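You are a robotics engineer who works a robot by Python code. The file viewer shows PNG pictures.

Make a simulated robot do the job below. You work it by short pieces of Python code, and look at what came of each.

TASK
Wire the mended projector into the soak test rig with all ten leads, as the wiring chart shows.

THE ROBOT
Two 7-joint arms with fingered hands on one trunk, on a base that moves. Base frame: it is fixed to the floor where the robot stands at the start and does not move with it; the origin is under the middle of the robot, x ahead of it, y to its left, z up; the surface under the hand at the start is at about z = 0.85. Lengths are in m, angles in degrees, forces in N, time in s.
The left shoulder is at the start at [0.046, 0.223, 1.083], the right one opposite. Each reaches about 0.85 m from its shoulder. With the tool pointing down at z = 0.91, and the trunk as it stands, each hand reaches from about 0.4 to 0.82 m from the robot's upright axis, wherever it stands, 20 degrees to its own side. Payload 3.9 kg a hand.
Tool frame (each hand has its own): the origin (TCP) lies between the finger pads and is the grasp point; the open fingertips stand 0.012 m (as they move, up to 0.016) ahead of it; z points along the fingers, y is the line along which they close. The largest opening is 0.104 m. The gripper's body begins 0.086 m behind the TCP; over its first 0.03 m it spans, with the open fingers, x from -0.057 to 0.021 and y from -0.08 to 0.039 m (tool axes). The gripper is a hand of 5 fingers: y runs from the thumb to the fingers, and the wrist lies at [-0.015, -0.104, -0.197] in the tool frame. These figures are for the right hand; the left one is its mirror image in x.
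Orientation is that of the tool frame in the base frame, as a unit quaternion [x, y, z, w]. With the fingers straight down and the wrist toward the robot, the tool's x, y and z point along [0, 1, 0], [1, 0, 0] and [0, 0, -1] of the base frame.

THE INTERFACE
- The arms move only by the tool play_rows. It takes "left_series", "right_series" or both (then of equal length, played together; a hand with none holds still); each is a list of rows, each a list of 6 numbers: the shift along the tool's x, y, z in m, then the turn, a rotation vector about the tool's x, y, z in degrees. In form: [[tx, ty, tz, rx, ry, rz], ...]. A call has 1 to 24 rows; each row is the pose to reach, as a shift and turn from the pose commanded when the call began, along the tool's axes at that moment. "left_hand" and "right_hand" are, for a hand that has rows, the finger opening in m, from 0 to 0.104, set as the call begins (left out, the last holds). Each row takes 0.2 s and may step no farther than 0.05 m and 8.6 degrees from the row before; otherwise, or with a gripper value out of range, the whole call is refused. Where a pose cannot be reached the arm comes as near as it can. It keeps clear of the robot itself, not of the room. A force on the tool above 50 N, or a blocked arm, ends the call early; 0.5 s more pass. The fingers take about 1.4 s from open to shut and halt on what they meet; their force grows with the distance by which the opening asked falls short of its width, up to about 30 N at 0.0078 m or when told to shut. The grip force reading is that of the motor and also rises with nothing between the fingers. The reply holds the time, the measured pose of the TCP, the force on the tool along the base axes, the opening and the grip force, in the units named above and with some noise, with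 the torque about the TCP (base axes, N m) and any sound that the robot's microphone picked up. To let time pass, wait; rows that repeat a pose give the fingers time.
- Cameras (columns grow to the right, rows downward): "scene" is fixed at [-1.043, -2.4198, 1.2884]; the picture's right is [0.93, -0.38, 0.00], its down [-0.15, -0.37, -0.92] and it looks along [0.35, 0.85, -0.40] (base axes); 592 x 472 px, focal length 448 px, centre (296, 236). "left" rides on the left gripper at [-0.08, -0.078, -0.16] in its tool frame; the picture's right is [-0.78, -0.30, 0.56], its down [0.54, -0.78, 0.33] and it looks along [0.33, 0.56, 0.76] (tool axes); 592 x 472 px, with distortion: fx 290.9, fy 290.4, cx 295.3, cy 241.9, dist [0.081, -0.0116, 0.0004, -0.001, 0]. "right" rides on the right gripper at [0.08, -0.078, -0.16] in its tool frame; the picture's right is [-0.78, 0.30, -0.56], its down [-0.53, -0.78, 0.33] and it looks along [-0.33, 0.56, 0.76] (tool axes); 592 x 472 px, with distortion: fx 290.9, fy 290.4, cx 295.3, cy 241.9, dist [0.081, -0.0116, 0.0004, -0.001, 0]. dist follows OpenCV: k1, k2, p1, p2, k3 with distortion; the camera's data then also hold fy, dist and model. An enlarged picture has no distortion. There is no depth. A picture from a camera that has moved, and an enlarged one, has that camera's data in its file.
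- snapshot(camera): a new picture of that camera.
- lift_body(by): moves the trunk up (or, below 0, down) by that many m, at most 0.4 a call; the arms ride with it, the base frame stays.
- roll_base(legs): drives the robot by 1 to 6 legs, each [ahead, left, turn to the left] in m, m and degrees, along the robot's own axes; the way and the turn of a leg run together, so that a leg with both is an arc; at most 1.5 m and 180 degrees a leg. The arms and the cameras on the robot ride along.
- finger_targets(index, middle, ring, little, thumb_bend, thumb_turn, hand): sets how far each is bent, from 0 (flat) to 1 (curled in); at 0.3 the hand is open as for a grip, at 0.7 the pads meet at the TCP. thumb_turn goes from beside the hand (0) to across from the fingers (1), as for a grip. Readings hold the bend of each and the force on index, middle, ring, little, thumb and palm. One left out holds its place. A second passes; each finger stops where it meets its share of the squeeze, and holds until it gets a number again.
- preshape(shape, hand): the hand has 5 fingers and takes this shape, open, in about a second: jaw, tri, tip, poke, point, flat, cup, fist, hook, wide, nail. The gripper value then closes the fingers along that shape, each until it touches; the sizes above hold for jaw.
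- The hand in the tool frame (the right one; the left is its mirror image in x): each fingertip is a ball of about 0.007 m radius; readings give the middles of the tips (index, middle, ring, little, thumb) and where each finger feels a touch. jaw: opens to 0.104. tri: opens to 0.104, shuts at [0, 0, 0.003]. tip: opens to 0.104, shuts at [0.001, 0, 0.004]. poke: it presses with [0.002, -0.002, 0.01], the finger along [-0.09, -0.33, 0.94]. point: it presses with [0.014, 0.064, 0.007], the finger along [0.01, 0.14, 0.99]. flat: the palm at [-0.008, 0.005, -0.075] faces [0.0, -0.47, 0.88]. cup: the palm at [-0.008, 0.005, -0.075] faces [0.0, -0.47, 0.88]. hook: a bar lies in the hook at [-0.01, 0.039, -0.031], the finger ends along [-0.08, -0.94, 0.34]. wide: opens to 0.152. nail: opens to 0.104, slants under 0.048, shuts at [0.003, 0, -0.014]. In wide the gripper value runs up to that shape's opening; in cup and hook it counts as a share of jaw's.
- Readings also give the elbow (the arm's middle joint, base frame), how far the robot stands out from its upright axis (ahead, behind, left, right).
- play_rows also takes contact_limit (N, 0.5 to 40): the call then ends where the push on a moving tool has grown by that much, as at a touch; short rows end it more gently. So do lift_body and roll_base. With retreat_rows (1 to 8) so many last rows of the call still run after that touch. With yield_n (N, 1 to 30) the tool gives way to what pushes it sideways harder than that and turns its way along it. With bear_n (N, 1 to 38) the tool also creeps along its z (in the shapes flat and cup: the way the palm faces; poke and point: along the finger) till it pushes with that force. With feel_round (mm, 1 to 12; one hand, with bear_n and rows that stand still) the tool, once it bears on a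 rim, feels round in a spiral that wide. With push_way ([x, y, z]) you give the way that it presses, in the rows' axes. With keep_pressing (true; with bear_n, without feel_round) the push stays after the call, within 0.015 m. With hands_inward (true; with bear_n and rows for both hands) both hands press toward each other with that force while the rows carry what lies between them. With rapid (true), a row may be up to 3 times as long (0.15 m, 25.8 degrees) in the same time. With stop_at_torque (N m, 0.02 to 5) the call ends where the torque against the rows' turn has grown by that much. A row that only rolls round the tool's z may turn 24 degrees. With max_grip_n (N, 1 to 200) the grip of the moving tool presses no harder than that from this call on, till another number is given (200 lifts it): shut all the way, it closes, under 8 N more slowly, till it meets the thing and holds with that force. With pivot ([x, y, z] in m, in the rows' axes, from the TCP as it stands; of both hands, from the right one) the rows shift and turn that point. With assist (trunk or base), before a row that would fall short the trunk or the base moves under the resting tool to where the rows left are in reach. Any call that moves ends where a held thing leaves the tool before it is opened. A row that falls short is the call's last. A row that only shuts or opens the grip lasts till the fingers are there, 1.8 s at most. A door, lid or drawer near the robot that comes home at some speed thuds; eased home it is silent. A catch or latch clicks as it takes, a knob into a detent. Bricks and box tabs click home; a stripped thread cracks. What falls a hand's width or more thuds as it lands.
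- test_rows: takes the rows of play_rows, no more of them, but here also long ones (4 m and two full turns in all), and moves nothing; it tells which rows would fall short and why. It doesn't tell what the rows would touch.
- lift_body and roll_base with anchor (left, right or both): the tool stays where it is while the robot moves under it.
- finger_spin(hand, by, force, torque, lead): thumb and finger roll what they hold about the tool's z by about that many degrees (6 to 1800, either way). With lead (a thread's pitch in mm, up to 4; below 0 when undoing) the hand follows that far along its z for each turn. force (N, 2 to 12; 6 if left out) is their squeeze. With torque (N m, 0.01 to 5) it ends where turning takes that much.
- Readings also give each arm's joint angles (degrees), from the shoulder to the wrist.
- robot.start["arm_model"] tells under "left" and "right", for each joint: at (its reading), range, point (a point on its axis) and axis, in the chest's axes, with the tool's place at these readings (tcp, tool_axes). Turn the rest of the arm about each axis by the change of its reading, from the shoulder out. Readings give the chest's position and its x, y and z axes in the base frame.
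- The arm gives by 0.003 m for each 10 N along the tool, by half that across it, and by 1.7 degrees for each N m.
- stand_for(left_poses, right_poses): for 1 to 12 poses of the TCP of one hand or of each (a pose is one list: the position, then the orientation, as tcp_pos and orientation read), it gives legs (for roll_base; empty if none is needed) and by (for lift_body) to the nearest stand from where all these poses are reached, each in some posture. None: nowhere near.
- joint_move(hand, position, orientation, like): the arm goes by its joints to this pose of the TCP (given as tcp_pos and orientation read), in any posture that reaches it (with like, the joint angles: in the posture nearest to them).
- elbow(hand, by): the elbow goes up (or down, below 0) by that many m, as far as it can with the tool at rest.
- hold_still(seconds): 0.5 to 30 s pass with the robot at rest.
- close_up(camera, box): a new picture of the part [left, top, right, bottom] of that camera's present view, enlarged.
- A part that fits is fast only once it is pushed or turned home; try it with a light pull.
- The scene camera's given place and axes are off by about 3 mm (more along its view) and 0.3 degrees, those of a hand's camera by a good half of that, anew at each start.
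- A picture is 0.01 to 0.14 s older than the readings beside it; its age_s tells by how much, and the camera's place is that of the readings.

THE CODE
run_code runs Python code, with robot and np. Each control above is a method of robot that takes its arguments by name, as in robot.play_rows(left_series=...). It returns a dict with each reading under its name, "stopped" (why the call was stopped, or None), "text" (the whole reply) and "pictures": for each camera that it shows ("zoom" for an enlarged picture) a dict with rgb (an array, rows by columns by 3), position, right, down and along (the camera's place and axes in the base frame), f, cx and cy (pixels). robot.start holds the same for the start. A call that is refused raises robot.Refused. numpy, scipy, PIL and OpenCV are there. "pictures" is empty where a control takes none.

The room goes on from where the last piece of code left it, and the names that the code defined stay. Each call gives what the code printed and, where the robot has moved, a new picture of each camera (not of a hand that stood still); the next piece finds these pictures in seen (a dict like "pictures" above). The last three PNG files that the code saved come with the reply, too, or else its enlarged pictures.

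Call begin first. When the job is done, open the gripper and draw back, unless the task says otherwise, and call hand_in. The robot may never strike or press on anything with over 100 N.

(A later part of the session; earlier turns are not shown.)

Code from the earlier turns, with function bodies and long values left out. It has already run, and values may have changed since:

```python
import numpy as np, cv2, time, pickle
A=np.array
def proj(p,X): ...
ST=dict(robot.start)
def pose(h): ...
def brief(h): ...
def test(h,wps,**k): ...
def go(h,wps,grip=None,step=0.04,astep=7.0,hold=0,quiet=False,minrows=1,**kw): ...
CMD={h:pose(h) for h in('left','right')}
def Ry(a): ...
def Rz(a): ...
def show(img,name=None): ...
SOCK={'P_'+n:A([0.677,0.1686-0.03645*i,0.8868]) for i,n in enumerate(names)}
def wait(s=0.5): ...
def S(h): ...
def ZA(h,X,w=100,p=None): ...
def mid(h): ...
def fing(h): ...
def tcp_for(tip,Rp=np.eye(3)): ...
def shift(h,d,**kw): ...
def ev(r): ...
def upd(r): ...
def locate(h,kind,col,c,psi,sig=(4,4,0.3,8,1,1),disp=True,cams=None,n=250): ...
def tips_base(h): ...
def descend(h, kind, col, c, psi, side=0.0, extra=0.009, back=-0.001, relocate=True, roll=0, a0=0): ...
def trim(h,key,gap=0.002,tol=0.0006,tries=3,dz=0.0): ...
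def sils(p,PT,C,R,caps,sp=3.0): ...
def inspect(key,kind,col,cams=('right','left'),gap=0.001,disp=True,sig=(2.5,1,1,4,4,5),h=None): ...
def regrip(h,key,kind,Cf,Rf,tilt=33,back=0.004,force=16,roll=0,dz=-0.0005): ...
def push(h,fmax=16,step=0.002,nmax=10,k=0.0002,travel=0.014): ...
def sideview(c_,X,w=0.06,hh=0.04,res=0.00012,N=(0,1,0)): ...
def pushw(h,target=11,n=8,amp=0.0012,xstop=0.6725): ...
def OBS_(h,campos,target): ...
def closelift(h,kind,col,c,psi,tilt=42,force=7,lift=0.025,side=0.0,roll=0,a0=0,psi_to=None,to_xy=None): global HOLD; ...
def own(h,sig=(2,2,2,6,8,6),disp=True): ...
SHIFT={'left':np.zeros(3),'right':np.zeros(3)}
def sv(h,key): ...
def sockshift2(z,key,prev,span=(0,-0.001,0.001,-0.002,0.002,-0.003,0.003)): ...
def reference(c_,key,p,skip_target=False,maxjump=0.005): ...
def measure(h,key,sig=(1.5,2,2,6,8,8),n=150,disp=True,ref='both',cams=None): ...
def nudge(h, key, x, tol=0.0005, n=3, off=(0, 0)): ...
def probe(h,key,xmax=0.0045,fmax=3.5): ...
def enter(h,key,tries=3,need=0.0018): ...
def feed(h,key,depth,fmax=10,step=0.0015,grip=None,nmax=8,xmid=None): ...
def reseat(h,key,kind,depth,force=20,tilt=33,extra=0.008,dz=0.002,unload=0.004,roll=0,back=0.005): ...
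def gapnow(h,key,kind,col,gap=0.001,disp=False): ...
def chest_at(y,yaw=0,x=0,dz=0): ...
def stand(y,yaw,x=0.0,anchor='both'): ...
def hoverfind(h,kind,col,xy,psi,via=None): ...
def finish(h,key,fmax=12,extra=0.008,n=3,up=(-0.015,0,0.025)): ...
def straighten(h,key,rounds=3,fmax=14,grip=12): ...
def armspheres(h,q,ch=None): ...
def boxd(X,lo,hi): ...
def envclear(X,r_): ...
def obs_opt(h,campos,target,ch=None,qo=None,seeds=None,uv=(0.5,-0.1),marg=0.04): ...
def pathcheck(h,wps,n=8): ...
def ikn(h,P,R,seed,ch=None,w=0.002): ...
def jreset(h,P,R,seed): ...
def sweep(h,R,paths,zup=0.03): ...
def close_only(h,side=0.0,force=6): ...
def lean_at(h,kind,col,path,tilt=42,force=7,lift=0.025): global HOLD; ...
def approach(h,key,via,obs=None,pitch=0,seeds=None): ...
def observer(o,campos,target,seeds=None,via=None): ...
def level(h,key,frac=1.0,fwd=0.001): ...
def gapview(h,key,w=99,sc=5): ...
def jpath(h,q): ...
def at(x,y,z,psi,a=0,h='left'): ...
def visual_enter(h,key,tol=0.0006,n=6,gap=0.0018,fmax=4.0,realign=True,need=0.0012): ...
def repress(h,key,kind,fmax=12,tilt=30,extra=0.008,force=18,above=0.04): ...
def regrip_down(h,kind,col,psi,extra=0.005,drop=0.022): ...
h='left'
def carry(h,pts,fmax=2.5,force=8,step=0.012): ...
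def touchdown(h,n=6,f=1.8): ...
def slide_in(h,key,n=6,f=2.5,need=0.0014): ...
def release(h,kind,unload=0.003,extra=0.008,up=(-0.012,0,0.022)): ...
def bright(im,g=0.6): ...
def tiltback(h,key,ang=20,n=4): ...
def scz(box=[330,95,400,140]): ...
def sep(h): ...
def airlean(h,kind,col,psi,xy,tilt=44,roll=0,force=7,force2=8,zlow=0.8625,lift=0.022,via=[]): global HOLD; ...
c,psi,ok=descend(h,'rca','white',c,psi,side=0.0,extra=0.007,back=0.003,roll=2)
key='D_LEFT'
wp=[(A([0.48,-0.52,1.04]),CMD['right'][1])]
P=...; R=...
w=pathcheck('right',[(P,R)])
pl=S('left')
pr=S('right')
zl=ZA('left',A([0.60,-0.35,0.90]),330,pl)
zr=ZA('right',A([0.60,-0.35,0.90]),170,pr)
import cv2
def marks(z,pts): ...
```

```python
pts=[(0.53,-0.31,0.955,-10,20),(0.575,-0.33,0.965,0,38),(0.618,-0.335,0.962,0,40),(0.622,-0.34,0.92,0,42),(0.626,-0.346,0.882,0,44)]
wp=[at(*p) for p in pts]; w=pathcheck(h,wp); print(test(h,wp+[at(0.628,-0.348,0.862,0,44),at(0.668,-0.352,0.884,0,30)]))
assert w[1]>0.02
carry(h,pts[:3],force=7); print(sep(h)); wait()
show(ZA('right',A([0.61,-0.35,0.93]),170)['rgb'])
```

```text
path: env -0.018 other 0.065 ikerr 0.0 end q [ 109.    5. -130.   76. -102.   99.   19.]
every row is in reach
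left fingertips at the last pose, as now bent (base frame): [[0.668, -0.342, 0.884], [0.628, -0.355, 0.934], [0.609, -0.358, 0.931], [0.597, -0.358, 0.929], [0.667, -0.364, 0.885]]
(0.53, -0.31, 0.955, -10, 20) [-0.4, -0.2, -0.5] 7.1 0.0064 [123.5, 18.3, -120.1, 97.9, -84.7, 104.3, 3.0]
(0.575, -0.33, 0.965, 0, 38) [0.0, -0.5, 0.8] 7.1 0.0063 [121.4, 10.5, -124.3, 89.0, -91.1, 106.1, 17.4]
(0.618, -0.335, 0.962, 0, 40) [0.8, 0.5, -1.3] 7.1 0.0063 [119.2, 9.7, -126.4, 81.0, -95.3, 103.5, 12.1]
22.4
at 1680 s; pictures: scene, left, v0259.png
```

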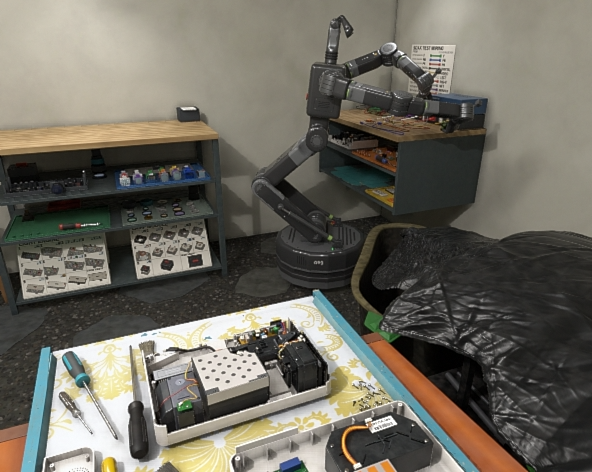

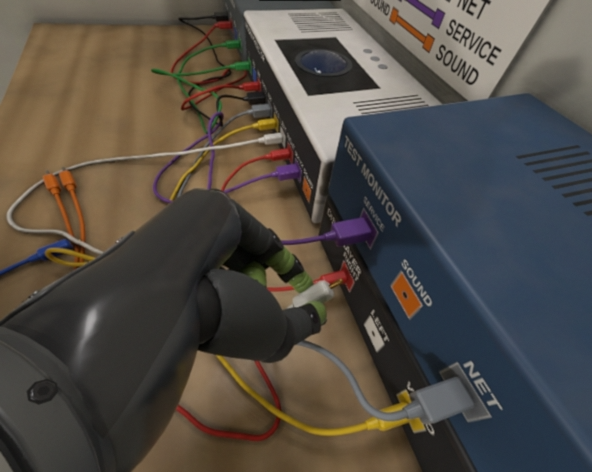

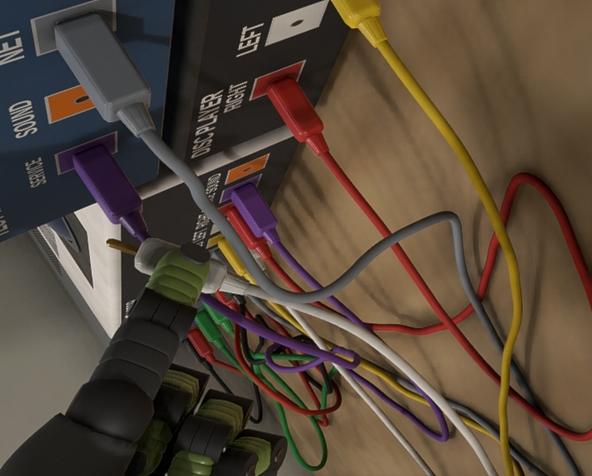

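```python
carry(h,pts[3:],force=7,step=0.008); print(sep(h)); wait()
a=ZA('right',A([0.61,-0.35,0.90]),170)['rgb']
dz=0.8625-(sum(tips_base(h))/2)[2]
r=shift(h,[0.002,-0.002,dz],step=0.003,contact_limit=3.0,quiet=True); print('pressed',bool(r['stopped']),tips_base(h),'sep',sep(h))
P_,R=pose(h); Rp=Rz(0)@Ry(-19); Cp=P_+R@mid(h)+Rp@A([0.002,0,-0.001]); HOLD=dict(kind='rca',col='white',c=R.T@(Cp-P_),R=R.T@Rp)
shift(h,[0,0,0.022],grip=0.0,max_grip_n=8,step=0.008,hold=1,quiet=True); print('lifted: sep',sep(h),ST[h+'_finger forces'],ST[h+'_force']); wait(); own(h,sig=(2,2,2,6,10,6))
show(np.hstack([a,ZA('right',A([0.61,-0.35,0.90]),170)['rgb']]))
```

```text
(0.622, -0.34, 0.92, 0, 42) [0.4, -1.1, 1.1] 7.2 0.0057 [114.3, 7.8, -128.3, 79.2, -98.3, 101.0, 16.1]
(0.626, -0.346, 0.882, 0, 44) [0.1, -0.7, 1.4] 7.4 0.0057 [109.0, 6.3, -128.6, 76.2, -102.2, 100.2, 18.6]
22.5
pressed False (array([ 0.6285, -0.341 ,  0.8619]), array([ 0.6273, -0.3604,  0.8625])) sep 19.4
lifted: sep 19.8 [7.6, 0.0, 0.1, 0.0, 7.5, 0.1] [0.0, 0.7, -0.3]
in hand: pinch in plug frame mm [-0.9  2.7  1.5] ypr [-5.2 14.9 -4.6] rel tilt 28.9 21.4
at 1691 s; pictures: scene, left, v0260.png, v0261.png
```

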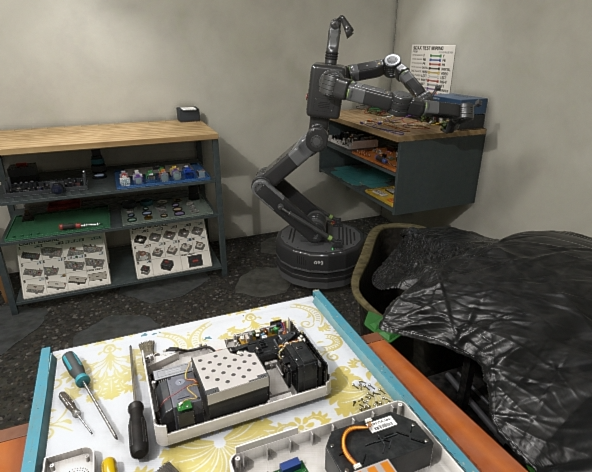

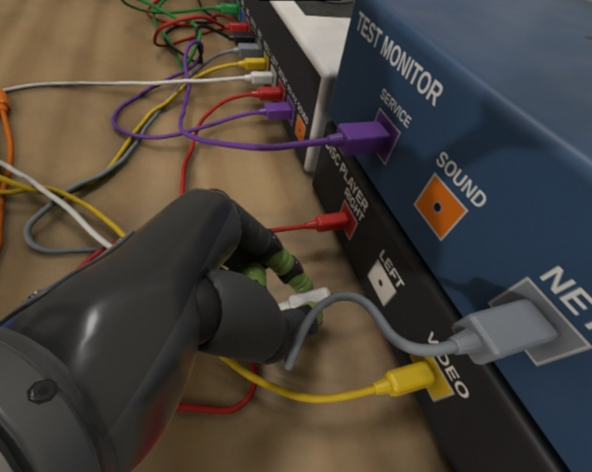

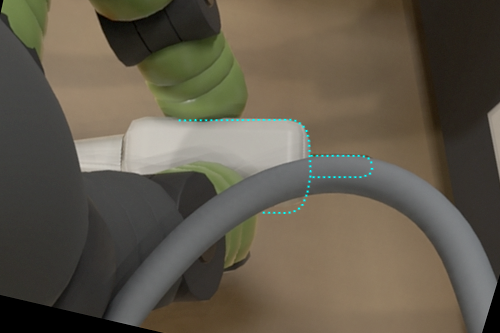

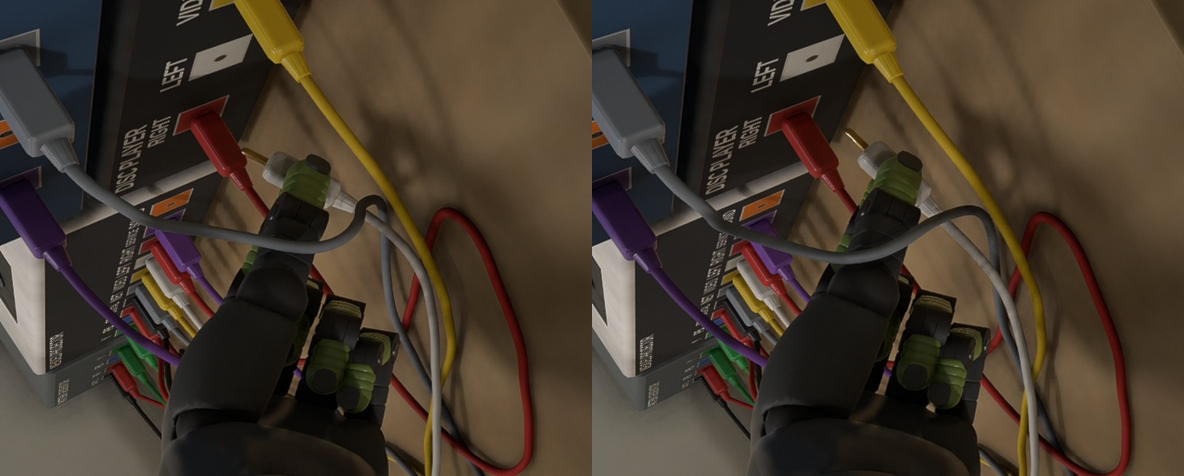

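```python
s=SOCK[key]; wp=[tcp_for(s+[-0.014,0,0],Ry(-3))]; assert 'every' in test(h,wp).split('\n')[0]
go(h,wp,step=0.012,astep=4,hold=1); print(sep(h)); wait()
SHIFT['left']=A([0.0005,-0.001,0]); SHIFT['right']=A([0,0,-0.002])
measure(h,key,sig=(2.5,2.5,2.5,6,7,6),n=240)
```

```text
left P=[ 0.6431 -0.3502  0.8861] F=[-1.4, -0.1, -0.4] gap=0.0062 gf=7.8 q=[104.7, 1.3, -126.9, 54.5, -95.6, 104.8, -1.0]
20.1
tip-sock [-12.92  -3.27  -1.52] ypr [-2.6  4.8 -6.2] score 78 moved [ 0.7 -1.4 -2.5] shifts [[1.2, -1.6, -0.1], [2.0, -1.2, -3.4]]
at 1698 s; pictures: scene, left, v0262.png
```

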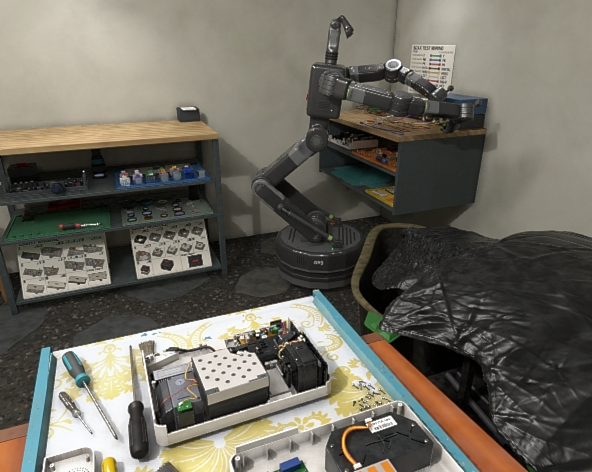

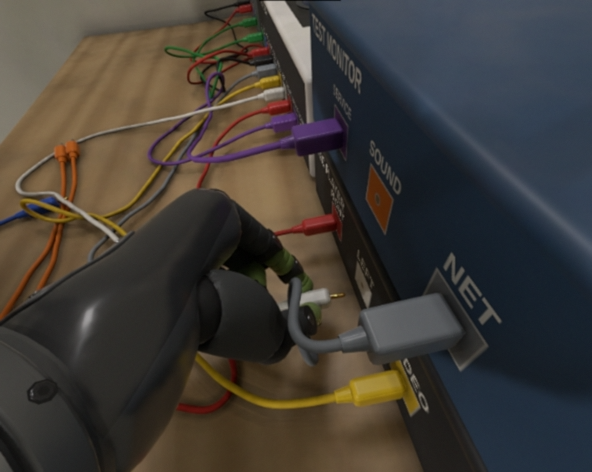

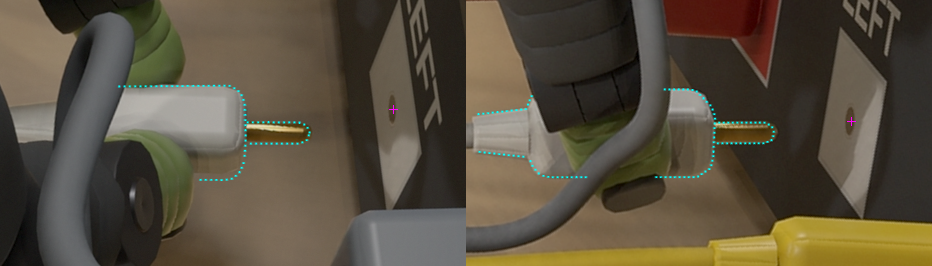

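```python
shift(h,[0.005,0.003,0.001],hold=2,quiet=True)
ok=visual_enter(h,key,realign=False,n=4)
if not ok: ok=slide_in(h,key); show(HOLD['img'])
print(ok,sep(h),np.degrees(np.arcsin(pose(h)[1][0,2])))
```

```text
tip-sock [-8.25 -0.01 -0.11] ypr [-2.   4.5 -6.1] score 76 moved [0.8 1.2 0.9] shifts [[1.2, -1.6, -0.1], [2.0, -1.2, -3.4]]
left keeps old shift
right keeps old shift
tip-sock [-2.82 -0.84 -0.04] ypr [-2.4  4.5 -6.9] score 82 moved [ 0.1 -1.   0.4] shifts [[1.2, -1.6, -0.1], [2.0, -1.2, -3.4]]
left keeps old shift
right keeps old shift
tip-sock [-1.44 -0.44 -0.18] ypr [-1.9  4.3 -6.6] score 74 moved [-0.  -0.1 -1.2] shifts [[1.2, -1.6, -0.1], [2.0, -1.2, -3.4]]
  probe [-0.3 -0.8 -0.2] F [ 0.1  0.  -1.4]
  probe [ 2.  -1.3 -0.4] F [-2.  -0.5 -0.3]
  probe [2.1 0.  0.4] F [-2.3  0.3  0. ]
  probe [ 3.  -1.2  0. ] F [-4.5  1.   0.4]
left keeps old shift
right keeps old shift
tip-sock [ 2.96  1.14 -0.21] ypr [-3.   4.7 -7.5] score 60 moved [-0.1  2.8 -0.5] shifts [[1.2, -1.6, -0.1], [2.0, -1.2, -3.4]]
True 20.4 31.664369594800082
at 1716 s; pictures: scene, left, v0263.png
```

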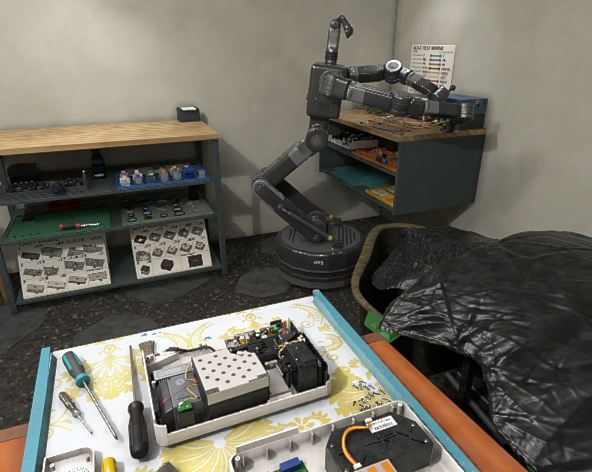

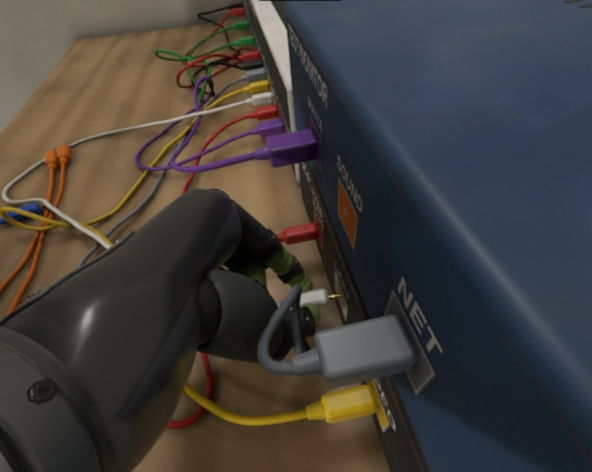

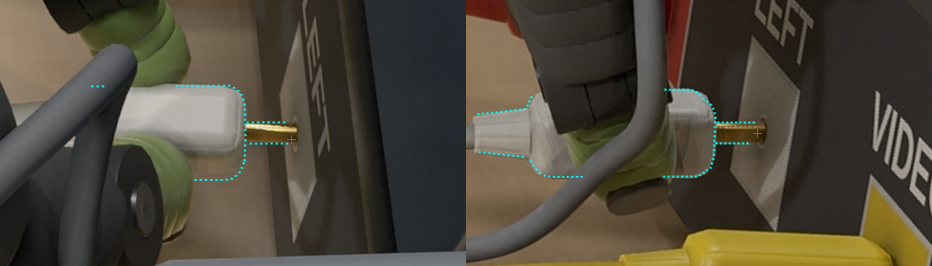

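```python
shift(h,[0.001,-0.0012,0.0018],hold=2,quiet=True); print(ST[h+'_force']); measure(h,key,sig=(1.5,1,1,4,4,4),disp=False)
feed(h,key,0.0115,grip=10,fmax=10.5); measure(h,key,sig=(2,1,1,3,4,4),disp=False); print(sep(h))
ok=straighten(h,key,rounds=2,grip=11); print(ok); show(HOLD['img']); fing(h)
```

```text
[-4.5, 1.9, -1.1]
left keeps old shift
right keeps old shift
tip-sock [ 2.77 -0.12  0.29] ypr [-4.1  1.9 -5.9] score 36 moved [-1.5 -1.3 -0.4] shifts [[1.2, -1.6, -0.1], [2.0, -1.2, -3.4]]
  feed [ 3.  -0.1  0.3] F [-7.1  0.3 -0.7] ff 9.8 [] 
  feed [4.3 0.6 0. ] F [-8.9  0.5  0. ] ff 10.0 [] 
  feed [ 5.5 -1.4 -0.1] F [-10.6  -0.1   0.2] ff 10.2 [] 
left keeps old shift
right keeps old shift
tip-sock [ 3.11  2.39 -0.88] ypr [-3.4  0.4 -7.2] score 46 moved [-2.4  3.5 -0.2] shifts [[1.2, -1.6, -0.1], [2.0, -1.2, -3.4]]
20.2
  str [ 0.5 -1.5  0.2] dx 0.8 [-9.8, 3.5, 0.9]
  push dx 1.3 [-11.9, 3.3, 0.5]
  push dx 3.3 [-13.6, 2.4, 0.7]
left keeps old shift
right keeps old shift
tip-sock [ 2.77 -0.64  0.09] ypr [-5.1  0.3 -4.8] score 51 moved [-3.6 -2.6  0.9] shifts [[1.2, -1.6, -0.1], [2.0, -1.2, -3.4]]
  str [ 0.5 -2.   0.1] dx 0.2 [-13.3, 4.5, 0.9]
left keeps old shift
right keeps old shift
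tip-sock [ 2.98  0.44 -1.86] ypr [-1.3 -1.6 -5.5] score 39 moved [-0.1  1.3 -0.5] shifts [[1.2, -1.6, -0.1], [2.0, -1.2, -3.4]]
False
tips tool [-0.0022  0.0118  0.0051] [ 0.0067 -0.0065  0.001 ] base [ 0.6691 -0.3383  0.8867] [ 0.6613 -0.3573  0.8837]
touch [[-0.001, 0.0084, 0.0046], None, None, None, [0.0047, -0.0034, 0.0015]] ff [13.0, 0.0, 0.1, 0.0, 10.6, 0.0] gap 0.0056 F [-13.3, 4.5, 0.9]
at 1722 s; pictures: scene, left, v0264.png
```

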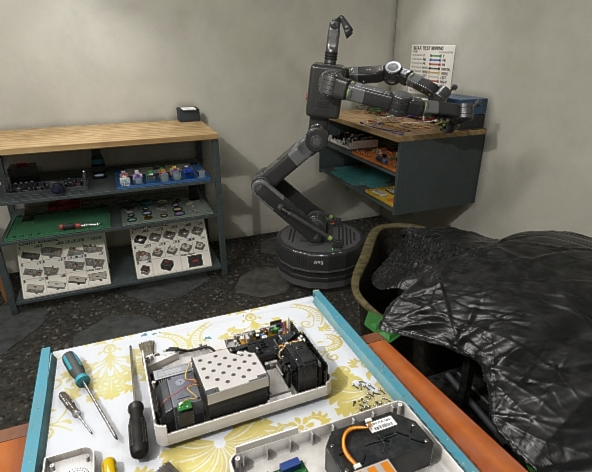

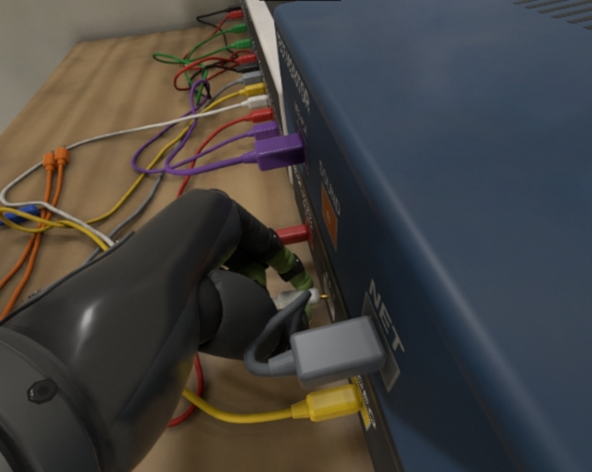

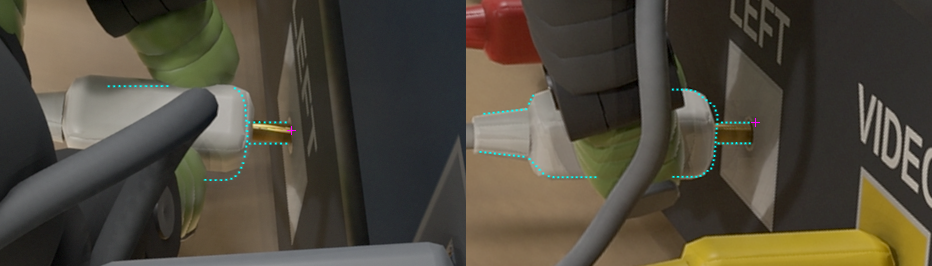

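```python
a=ZA('right',A([0.645,-0.39,0.94]),130)['rgb']
shift(h,[-0.005,0.002,0],hold=2,quiet=True); fing(h); wait()
show(bright(np.hstack([a,ZA('right',A([0.645,-0.39,0.94]),130)['rgb']]),0.7))
```

```text
tips tool [-0.0016  0.0099  0.0055] [ 0.0042 -0.0081  0.0026] base [ 0.6682 -0.3405  0.8873] [ 0.6635 -0.3589  0.8849]
touch [[-0.0017, 0.0062, 0.0044], None, None, None, [0.0036, -0.0027, 0.0018]] ff [11.6, 0.0, 0.0, 0.1, 11.4, 0.0] gap 0.0055 F [-5.5, 0.6, 1.1]
at 1723 s; pictures: scene, v0265.png
```

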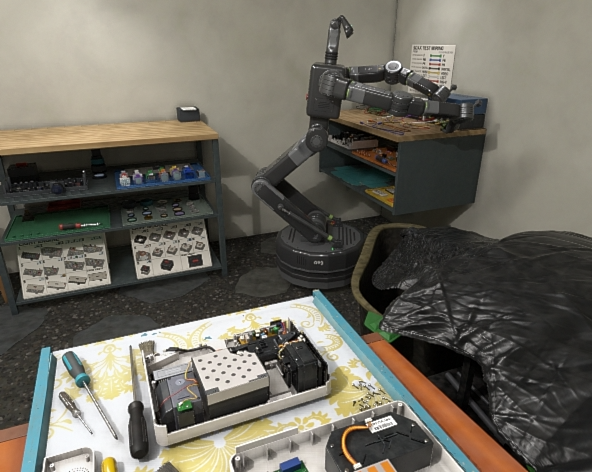

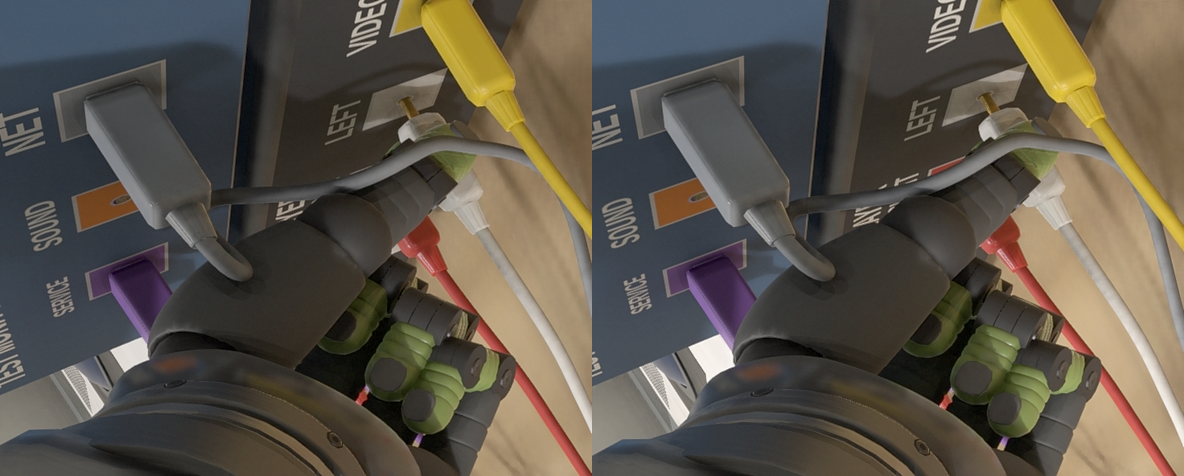

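```python
measure(h,key,sig=(1.5,1.5,1.5,4,4,4),disp=False)
shift(h,[-0.001,0,0],hold=1,quiet=True)
tiltback(h,key,14,n=4); fing(h); print(sep(h))
show(bright(ZA('right',A([0.645,-0.39,0.94]),130)['rgb'],0.7))
```

```text
left keeps old shift
right keeps old shift
tip-sock [4.42 0.44 0.44] ypr [-1.5 -0.3 -5.9] score 43 moved [2.4 0.3 0.4] shifts [[1.2, -1.6, -0.1], [2.0, -1.2, -3.4]]
  tilt 35.0 [-3.4, 1.0, 0.5] [11.5, 0.0, 0.1, 0.0, 11.5, 0.0]
  tilt 38.6 [-4.1, 0.4, 0.4] [11.5, 0.0, 0.1, 0.1, 11.5, 0.0]
  tilt 41.9 [-3.3, -0.1, -0.7] [11.0, 0.0, 0.0, 0.1, 12.0, 0.1]
  tilt 45.7 [-2.7, -0.9, -1.5] [11.2, 0.0, 0.0, 0.1, 11.9, 0.1]
left keeps old shift
right keeps old shift
tip-sock [ 2.78 -1.71  0.88] ypr [-4.2  1.4 -3.5] score 35 moved [-1.2 -1.1 -0.1] shifts [[1.2, -1.6, -0.1], [2.0, -1.2, -3.4]]
tips tool [-0.0016  0.0099  0.0055] [ 0.0042 -0.0081  0.0026] base [ 0.6674 -0.3392  0.8857] [ 0.6634 -0.3576  0.8822]
touch [[-0.0009, 0.0078, 0.0039], None, None, None, [0.0042, -0.0042, 0.0023]] ff [11.2, 0.0, 0.0, 0.1, 11.9, 0.1] gap 0.0055 F [-2.7, -0.9, -1.5]
19.1
at 1727 s; pictures: scene, left, v0266.png, v0267.png
```

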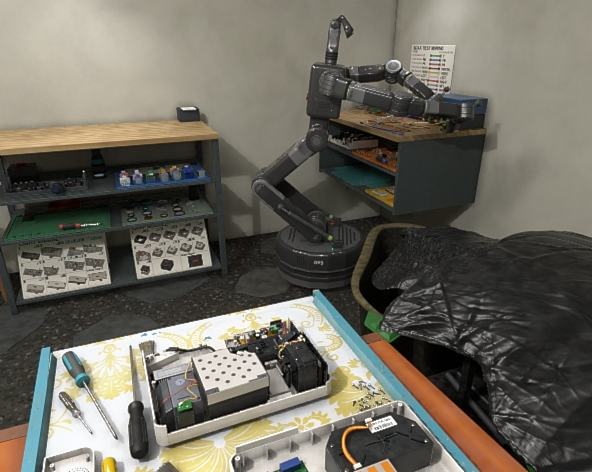

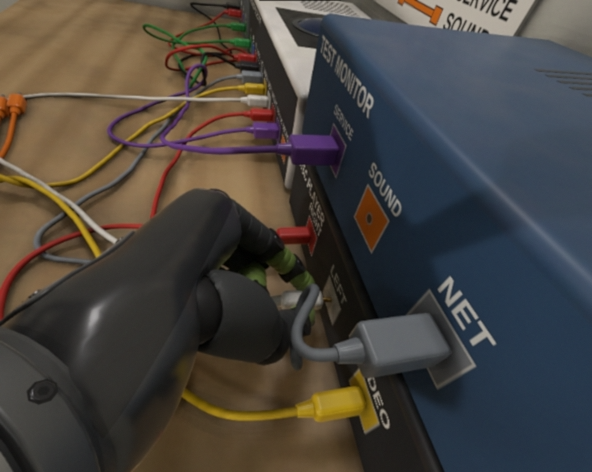

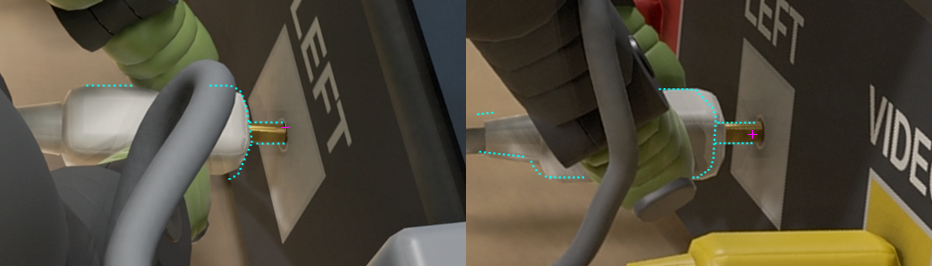

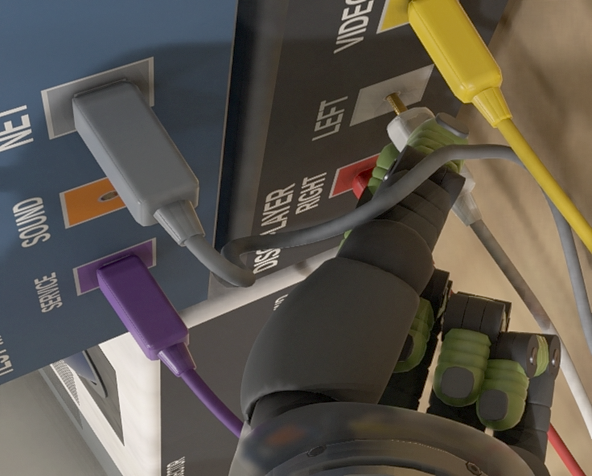

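```python
import inspect
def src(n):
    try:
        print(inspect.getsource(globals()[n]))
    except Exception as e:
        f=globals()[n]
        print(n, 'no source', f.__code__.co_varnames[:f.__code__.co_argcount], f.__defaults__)
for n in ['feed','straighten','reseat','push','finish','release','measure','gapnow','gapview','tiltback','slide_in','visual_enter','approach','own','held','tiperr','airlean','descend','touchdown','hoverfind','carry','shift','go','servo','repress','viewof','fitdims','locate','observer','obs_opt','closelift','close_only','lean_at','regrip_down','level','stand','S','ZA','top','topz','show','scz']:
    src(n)
```

```text
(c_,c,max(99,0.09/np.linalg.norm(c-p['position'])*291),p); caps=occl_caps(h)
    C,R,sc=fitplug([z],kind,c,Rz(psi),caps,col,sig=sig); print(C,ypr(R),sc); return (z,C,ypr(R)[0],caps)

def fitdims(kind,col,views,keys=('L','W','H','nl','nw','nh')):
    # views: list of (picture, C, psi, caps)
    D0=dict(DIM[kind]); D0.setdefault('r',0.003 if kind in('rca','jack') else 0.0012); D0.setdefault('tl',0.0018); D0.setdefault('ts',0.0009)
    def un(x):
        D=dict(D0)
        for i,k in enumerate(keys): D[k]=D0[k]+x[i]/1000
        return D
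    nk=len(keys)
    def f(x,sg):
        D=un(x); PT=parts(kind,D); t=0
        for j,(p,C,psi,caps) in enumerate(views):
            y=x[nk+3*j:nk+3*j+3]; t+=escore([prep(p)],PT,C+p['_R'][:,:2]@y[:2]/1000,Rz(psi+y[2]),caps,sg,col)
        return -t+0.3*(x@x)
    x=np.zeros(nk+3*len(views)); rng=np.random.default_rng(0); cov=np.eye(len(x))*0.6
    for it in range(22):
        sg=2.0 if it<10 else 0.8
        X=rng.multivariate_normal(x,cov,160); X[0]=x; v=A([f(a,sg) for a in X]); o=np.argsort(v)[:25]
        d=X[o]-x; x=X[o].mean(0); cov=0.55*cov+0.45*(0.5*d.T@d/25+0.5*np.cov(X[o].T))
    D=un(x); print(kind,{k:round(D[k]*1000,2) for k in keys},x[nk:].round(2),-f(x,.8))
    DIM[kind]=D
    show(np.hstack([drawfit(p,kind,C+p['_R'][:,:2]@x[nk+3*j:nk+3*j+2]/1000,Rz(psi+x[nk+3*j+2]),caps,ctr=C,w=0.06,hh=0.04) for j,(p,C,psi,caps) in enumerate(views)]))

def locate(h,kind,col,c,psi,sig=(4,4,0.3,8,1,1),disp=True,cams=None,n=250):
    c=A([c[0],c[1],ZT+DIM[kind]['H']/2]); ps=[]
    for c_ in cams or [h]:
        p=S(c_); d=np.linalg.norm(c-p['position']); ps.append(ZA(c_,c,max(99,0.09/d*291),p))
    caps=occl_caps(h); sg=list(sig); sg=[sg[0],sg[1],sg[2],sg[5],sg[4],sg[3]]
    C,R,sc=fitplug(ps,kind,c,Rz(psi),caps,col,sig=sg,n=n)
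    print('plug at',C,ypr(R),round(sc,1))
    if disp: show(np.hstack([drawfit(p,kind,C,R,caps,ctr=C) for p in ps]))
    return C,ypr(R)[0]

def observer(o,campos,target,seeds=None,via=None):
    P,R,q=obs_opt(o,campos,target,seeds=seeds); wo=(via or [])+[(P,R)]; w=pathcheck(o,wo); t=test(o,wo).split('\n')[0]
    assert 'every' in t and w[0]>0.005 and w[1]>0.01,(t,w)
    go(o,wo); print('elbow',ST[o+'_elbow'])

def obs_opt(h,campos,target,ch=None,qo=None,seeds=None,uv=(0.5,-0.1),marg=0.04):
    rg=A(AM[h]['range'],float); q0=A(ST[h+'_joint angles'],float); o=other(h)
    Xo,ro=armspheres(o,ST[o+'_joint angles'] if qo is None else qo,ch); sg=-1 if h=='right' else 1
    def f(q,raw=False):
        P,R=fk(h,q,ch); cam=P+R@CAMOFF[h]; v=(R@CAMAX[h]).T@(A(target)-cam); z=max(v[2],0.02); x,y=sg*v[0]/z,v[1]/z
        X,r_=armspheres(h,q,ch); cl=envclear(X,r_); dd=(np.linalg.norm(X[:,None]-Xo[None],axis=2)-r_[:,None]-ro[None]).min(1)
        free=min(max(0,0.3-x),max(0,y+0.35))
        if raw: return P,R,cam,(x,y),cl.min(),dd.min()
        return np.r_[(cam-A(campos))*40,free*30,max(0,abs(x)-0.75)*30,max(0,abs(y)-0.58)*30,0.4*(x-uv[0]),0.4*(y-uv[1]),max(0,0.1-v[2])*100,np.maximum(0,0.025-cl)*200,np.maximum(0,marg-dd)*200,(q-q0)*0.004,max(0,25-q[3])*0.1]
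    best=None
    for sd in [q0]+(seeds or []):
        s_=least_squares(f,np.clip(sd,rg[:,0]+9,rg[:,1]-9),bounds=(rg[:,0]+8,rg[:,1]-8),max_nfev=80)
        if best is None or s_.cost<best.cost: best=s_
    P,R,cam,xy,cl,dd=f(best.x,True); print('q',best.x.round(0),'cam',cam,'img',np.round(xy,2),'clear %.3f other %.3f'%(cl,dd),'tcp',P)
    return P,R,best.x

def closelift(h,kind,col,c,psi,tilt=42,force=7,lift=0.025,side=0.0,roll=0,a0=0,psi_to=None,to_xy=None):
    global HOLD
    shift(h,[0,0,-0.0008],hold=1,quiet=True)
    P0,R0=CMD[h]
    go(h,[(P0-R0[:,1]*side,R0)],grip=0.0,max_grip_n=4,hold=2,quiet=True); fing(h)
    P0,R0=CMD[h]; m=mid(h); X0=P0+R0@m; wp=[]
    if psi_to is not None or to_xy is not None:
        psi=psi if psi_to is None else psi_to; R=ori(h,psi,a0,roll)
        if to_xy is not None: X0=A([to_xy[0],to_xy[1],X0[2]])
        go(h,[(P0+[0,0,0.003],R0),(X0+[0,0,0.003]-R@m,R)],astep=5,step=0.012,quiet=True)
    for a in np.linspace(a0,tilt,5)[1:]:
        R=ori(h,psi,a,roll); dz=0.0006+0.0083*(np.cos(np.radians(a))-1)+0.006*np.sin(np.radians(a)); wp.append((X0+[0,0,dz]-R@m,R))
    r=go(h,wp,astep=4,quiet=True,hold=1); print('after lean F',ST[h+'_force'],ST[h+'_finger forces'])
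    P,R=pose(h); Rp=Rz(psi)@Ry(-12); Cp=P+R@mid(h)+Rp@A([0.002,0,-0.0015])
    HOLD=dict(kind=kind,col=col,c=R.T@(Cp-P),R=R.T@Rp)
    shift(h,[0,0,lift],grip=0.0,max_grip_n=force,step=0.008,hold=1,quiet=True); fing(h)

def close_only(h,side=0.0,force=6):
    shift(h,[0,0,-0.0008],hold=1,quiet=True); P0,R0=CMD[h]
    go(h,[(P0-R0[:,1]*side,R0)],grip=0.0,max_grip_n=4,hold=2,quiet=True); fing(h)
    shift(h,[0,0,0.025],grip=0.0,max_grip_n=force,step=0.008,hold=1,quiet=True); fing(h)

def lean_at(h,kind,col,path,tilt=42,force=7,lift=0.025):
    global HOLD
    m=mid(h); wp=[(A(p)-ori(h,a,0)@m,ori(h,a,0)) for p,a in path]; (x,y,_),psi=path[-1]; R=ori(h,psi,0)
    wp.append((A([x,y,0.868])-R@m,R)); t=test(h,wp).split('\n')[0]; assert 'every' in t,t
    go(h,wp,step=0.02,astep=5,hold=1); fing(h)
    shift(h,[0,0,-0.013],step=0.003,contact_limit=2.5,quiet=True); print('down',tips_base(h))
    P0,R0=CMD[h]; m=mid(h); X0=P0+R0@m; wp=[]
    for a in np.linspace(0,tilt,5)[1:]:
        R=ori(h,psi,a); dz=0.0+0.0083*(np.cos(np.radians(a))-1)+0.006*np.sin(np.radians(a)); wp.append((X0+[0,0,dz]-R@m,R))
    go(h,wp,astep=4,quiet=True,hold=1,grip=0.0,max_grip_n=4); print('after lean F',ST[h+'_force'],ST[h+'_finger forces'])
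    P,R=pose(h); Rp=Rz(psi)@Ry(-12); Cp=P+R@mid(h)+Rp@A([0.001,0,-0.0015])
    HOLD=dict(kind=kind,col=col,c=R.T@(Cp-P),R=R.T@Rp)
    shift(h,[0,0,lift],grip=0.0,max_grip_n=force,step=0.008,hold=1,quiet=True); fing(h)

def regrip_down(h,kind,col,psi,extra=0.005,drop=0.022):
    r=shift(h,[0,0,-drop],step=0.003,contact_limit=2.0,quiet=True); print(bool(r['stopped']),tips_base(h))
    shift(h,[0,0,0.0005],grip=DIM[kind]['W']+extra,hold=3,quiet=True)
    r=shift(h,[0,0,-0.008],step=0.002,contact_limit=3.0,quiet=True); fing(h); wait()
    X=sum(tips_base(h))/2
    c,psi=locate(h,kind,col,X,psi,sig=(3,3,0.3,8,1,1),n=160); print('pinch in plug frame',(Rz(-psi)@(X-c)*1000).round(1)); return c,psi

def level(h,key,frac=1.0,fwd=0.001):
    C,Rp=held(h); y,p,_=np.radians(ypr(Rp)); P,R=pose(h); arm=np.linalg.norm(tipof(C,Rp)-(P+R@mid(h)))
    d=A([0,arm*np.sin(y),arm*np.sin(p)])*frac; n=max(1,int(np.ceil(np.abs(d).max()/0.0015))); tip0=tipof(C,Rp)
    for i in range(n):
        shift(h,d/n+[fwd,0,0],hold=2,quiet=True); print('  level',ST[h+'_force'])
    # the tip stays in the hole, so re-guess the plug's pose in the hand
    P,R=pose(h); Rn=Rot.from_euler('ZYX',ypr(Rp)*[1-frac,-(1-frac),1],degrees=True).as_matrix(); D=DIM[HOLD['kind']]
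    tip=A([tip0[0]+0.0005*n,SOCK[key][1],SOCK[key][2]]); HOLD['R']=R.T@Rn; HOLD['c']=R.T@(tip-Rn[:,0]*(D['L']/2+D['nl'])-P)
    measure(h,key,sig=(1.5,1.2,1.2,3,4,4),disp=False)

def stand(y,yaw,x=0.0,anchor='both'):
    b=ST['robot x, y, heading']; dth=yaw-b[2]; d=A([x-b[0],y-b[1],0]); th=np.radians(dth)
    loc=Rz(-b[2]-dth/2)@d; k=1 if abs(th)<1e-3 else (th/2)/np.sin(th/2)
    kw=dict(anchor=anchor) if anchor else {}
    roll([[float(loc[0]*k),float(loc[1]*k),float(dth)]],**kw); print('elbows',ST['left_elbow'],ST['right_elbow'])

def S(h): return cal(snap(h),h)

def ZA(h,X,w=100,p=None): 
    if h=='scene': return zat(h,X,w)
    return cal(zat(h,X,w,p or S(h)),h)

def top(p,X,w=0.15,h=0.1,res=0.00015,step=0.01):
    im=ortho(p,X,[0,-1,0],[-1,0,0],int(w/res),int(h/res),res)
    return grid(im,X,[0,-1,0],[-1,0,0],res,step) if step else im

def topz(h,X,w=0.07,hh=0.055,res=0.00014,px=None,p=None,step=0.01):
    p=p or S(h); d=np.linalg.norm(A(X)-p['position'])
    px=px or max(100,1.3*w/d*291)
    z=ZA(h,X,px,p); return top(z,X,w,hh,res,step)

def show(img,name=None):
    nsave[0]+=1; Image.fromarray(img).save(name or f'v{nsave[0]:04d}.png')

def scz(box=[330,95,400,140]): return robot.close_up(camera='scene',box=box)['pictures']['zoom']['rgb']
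at 1727 s; pictures: none, as the robot has not moved
```

```python
wait(0.5); fing(h); print(sep(h))
measure(h,key,sig=(1.5,1.2,1.2,3,4,4))
pr=S('right'); pl=S('left')
show(np.hstack([pl['rgb'],pr['rgb']]))
z=ZA('right',SOCK[key]+[-0.03,0,0.02],150,pr); show(z['rgb'])
```

```text
tips tool [-0.0016  0.0099  0.0055] [ 0.0042 -0.0081  0.0026] base [ 0.6674 -0.3392  0.8856] [ 0.6634 -0.3576  0.8821]
touch [[-0.0004, 0.0069, 0.0045], None, None, None, [0.004, -0.004, 0.0017]] ff [11.3, 0.0, 0.1, 0.0, 11.7, 0.1] gap 0.0055 F [-1.8, 0.6, -1.1]
19.1
left keeps old shift
right keeps old shift
tip-sock [ 2.74 -1.84  0.97] ypr [-4.2  1.6 -3.6] score 35 moved [-0.  -0.1  0.1] shifts [[1.2, -1.6, -0.1], [2.0, -1.2, -3.4]]
at 1728 s; pictures: scene, v0268.png, v0269.png, v0270.png
```

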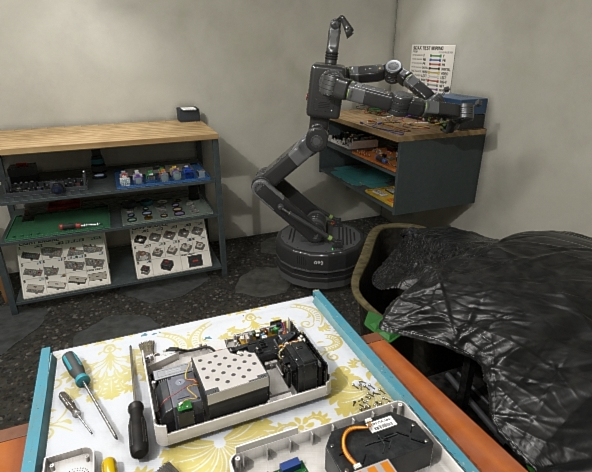

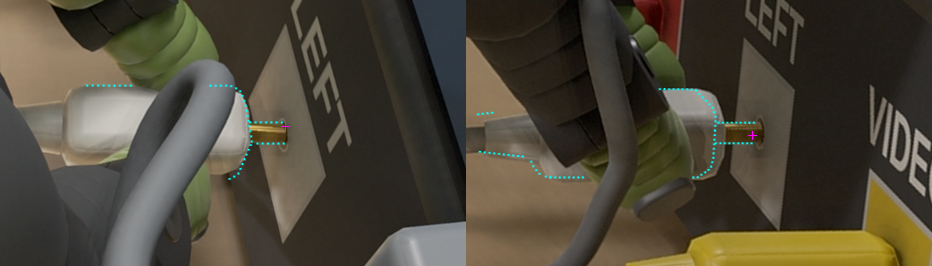

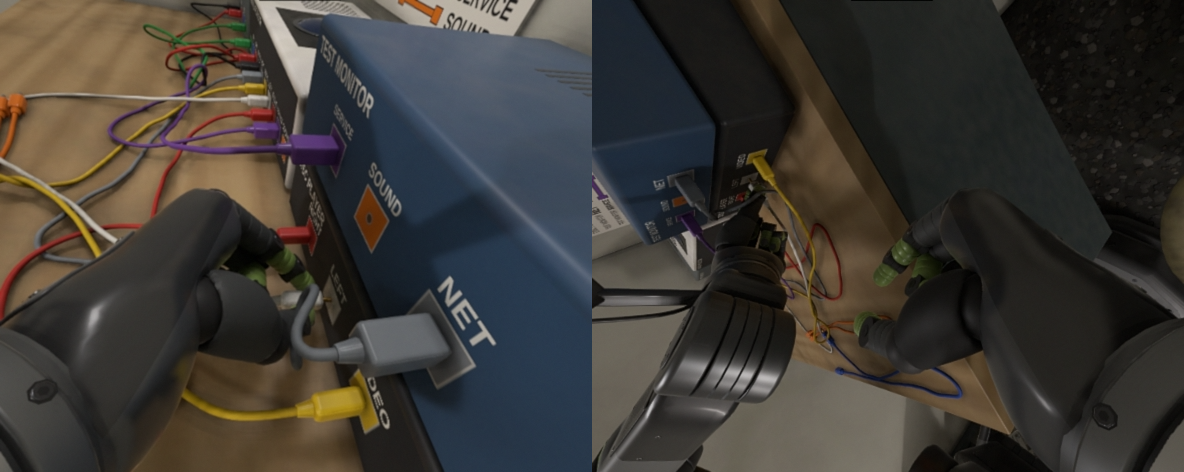

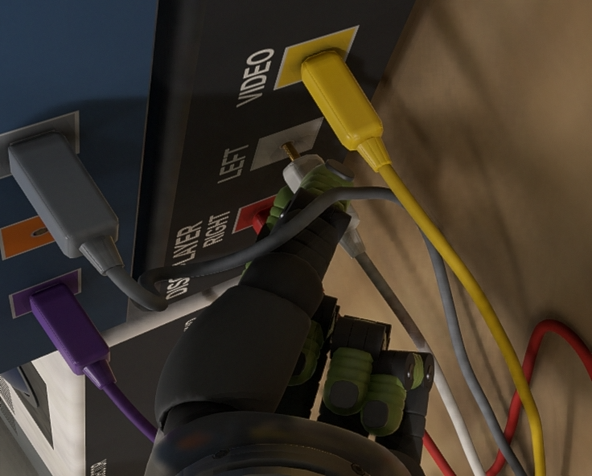

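```python
x0=pose(h)[0][0]
for i in range(4):
    r=shift(h,[0.0015,-0.0002 if i<2 else 0,0],hold=2,quiet=True,grip=0.0,max_grip_n=11)
    print('dx %.1f'%((pose(h)[0][0]-x0)*1000),ST[h+'_force'],ST[h+'_finger forces'],sep(h),tips_base(h),ev(r))
    if -ST[h+'_force'][0]>9: break
measure(h,key,sig=(2,1.2,1.2,3,4,4))
pr=S('right'); z=ZA('right',SOCK[key]+[-0.03,0,0.02],150,pr); show(z['rgb'])
```

```text
dx 0.4 [-5.3, 1.5, -0.7] [11.7, 0.1, 0.0, 0.0, 11.3, 0.1] 19.1 (array([ 0.6677, -0.3395,  0.8855]), array([ 0.6638, -0.3579,  0.8821])) []
dx 0.4 [-8.2, 2.2, -0.7] [11.8, 0.1, 0.0, 0.0, 11.3, 0.0] 18.9 (array([ 0.6677, -0.3403,  0.8864]), array([ 0.6623, -0.3579,  0.8821])) []
dx 0.8 [-9.5, 1.6, 0.3] [11.8, 0.1, 0.0, 0.0, 11.2, 0.0] 19.5 (array([ 0.6681, -0.3388,  0.8862]), array([ 0.6613, -0.3566,  0.8824])) []
left keeps old shift
right keeps old shift
tip-sock [ 3.31  1.44 -2.1 ] ypr [-1.2  0.  -4.5] score 24 moved [-0.3  1.7 -3.1] shifts [[1.2, -1.6, -0.1], [2.0, -1.2, -3.4]]
at 1730 s; pictures: scene, v0271.png, v0272.png
```

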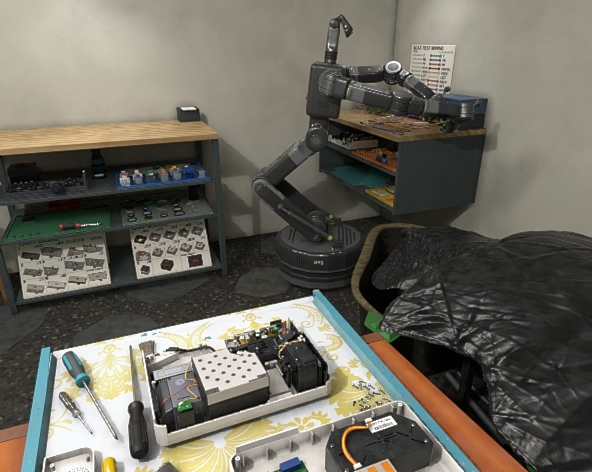

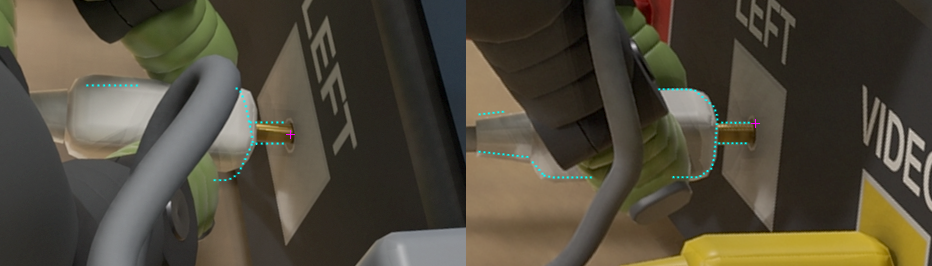

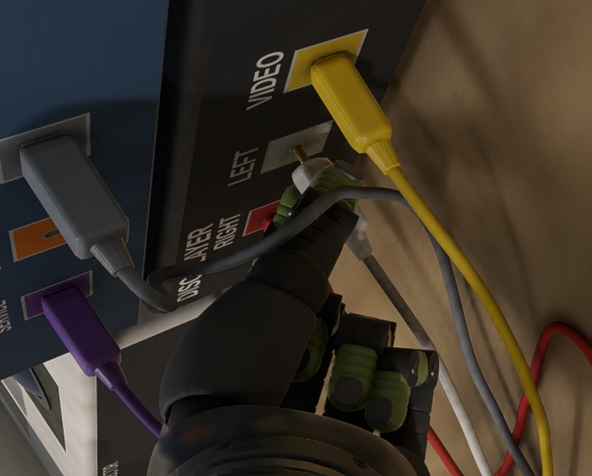

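```python
shift(h,[-0.0015,0,0],hold=2,quiet=True,grip=0.0,max_grip_n=9); print(ST[h+'_force'],sep(h),tips_base(h))
def swing(h,key,Rstep,n=3,fwd=0.0):
    s=SOCK[key]-SHIFT[h]
    for i in range(n):
        P0,R0=CMD[h]; Pm,Rm=pose(h); Pn=s+Rstep@(Pm-s)
        go(h,[(P0+Pn-Pm+[fwd,0,0],Rstep@R0)],quiet=True,hold=2,astep=3); print('  swing',ST[h+'_force'],ST[h+'_finger forces'][0],sep(h),tips_base(h))
print(ST[h+'_joint angles'])
swing(h,key,Rz(2.5),3)
pl=S('left'); pr=S('right')
show(np.hstack([ZA('left',SOCK[key]+[-0.018,0,0],110,pl)['rgb'],ZA('right',SOCK[key]+[-0.018,0,0],99,pr)['rgb']]))
```

```text
[-5.9, 1.0, 0.1] 20.0 (array([ 0.6665, -0.3381,  0.8854]), array([ 0.6632, -0.3576,  0.8823]))
[102.2, 0.5, -128.9, 55.1, -105.0, 103.6, 9.5]
  swing [-6.8, 1.4, -0.9] 9.9 20.6 (array([ 0.6673, -0.339 ,  0.8882]), array([ 0.6626, -0.3583,  0.8827]))
  swing [-6.0, 0.8, -0.7] 10.4 22.0 (array([ 0.6672, -0.3386,  0.8886]), array([ 0.6642, -0.3596,  0.8825]))
  swing [-5.8, 1.7, 0.5] 10.3 22.0 (array([ 0.6682, -0.339 ,  0.8882]), array([ 0.6662, -0.36  ,  0.8821]))
at 1733 s; pictures: scene, left, v0273.png
```

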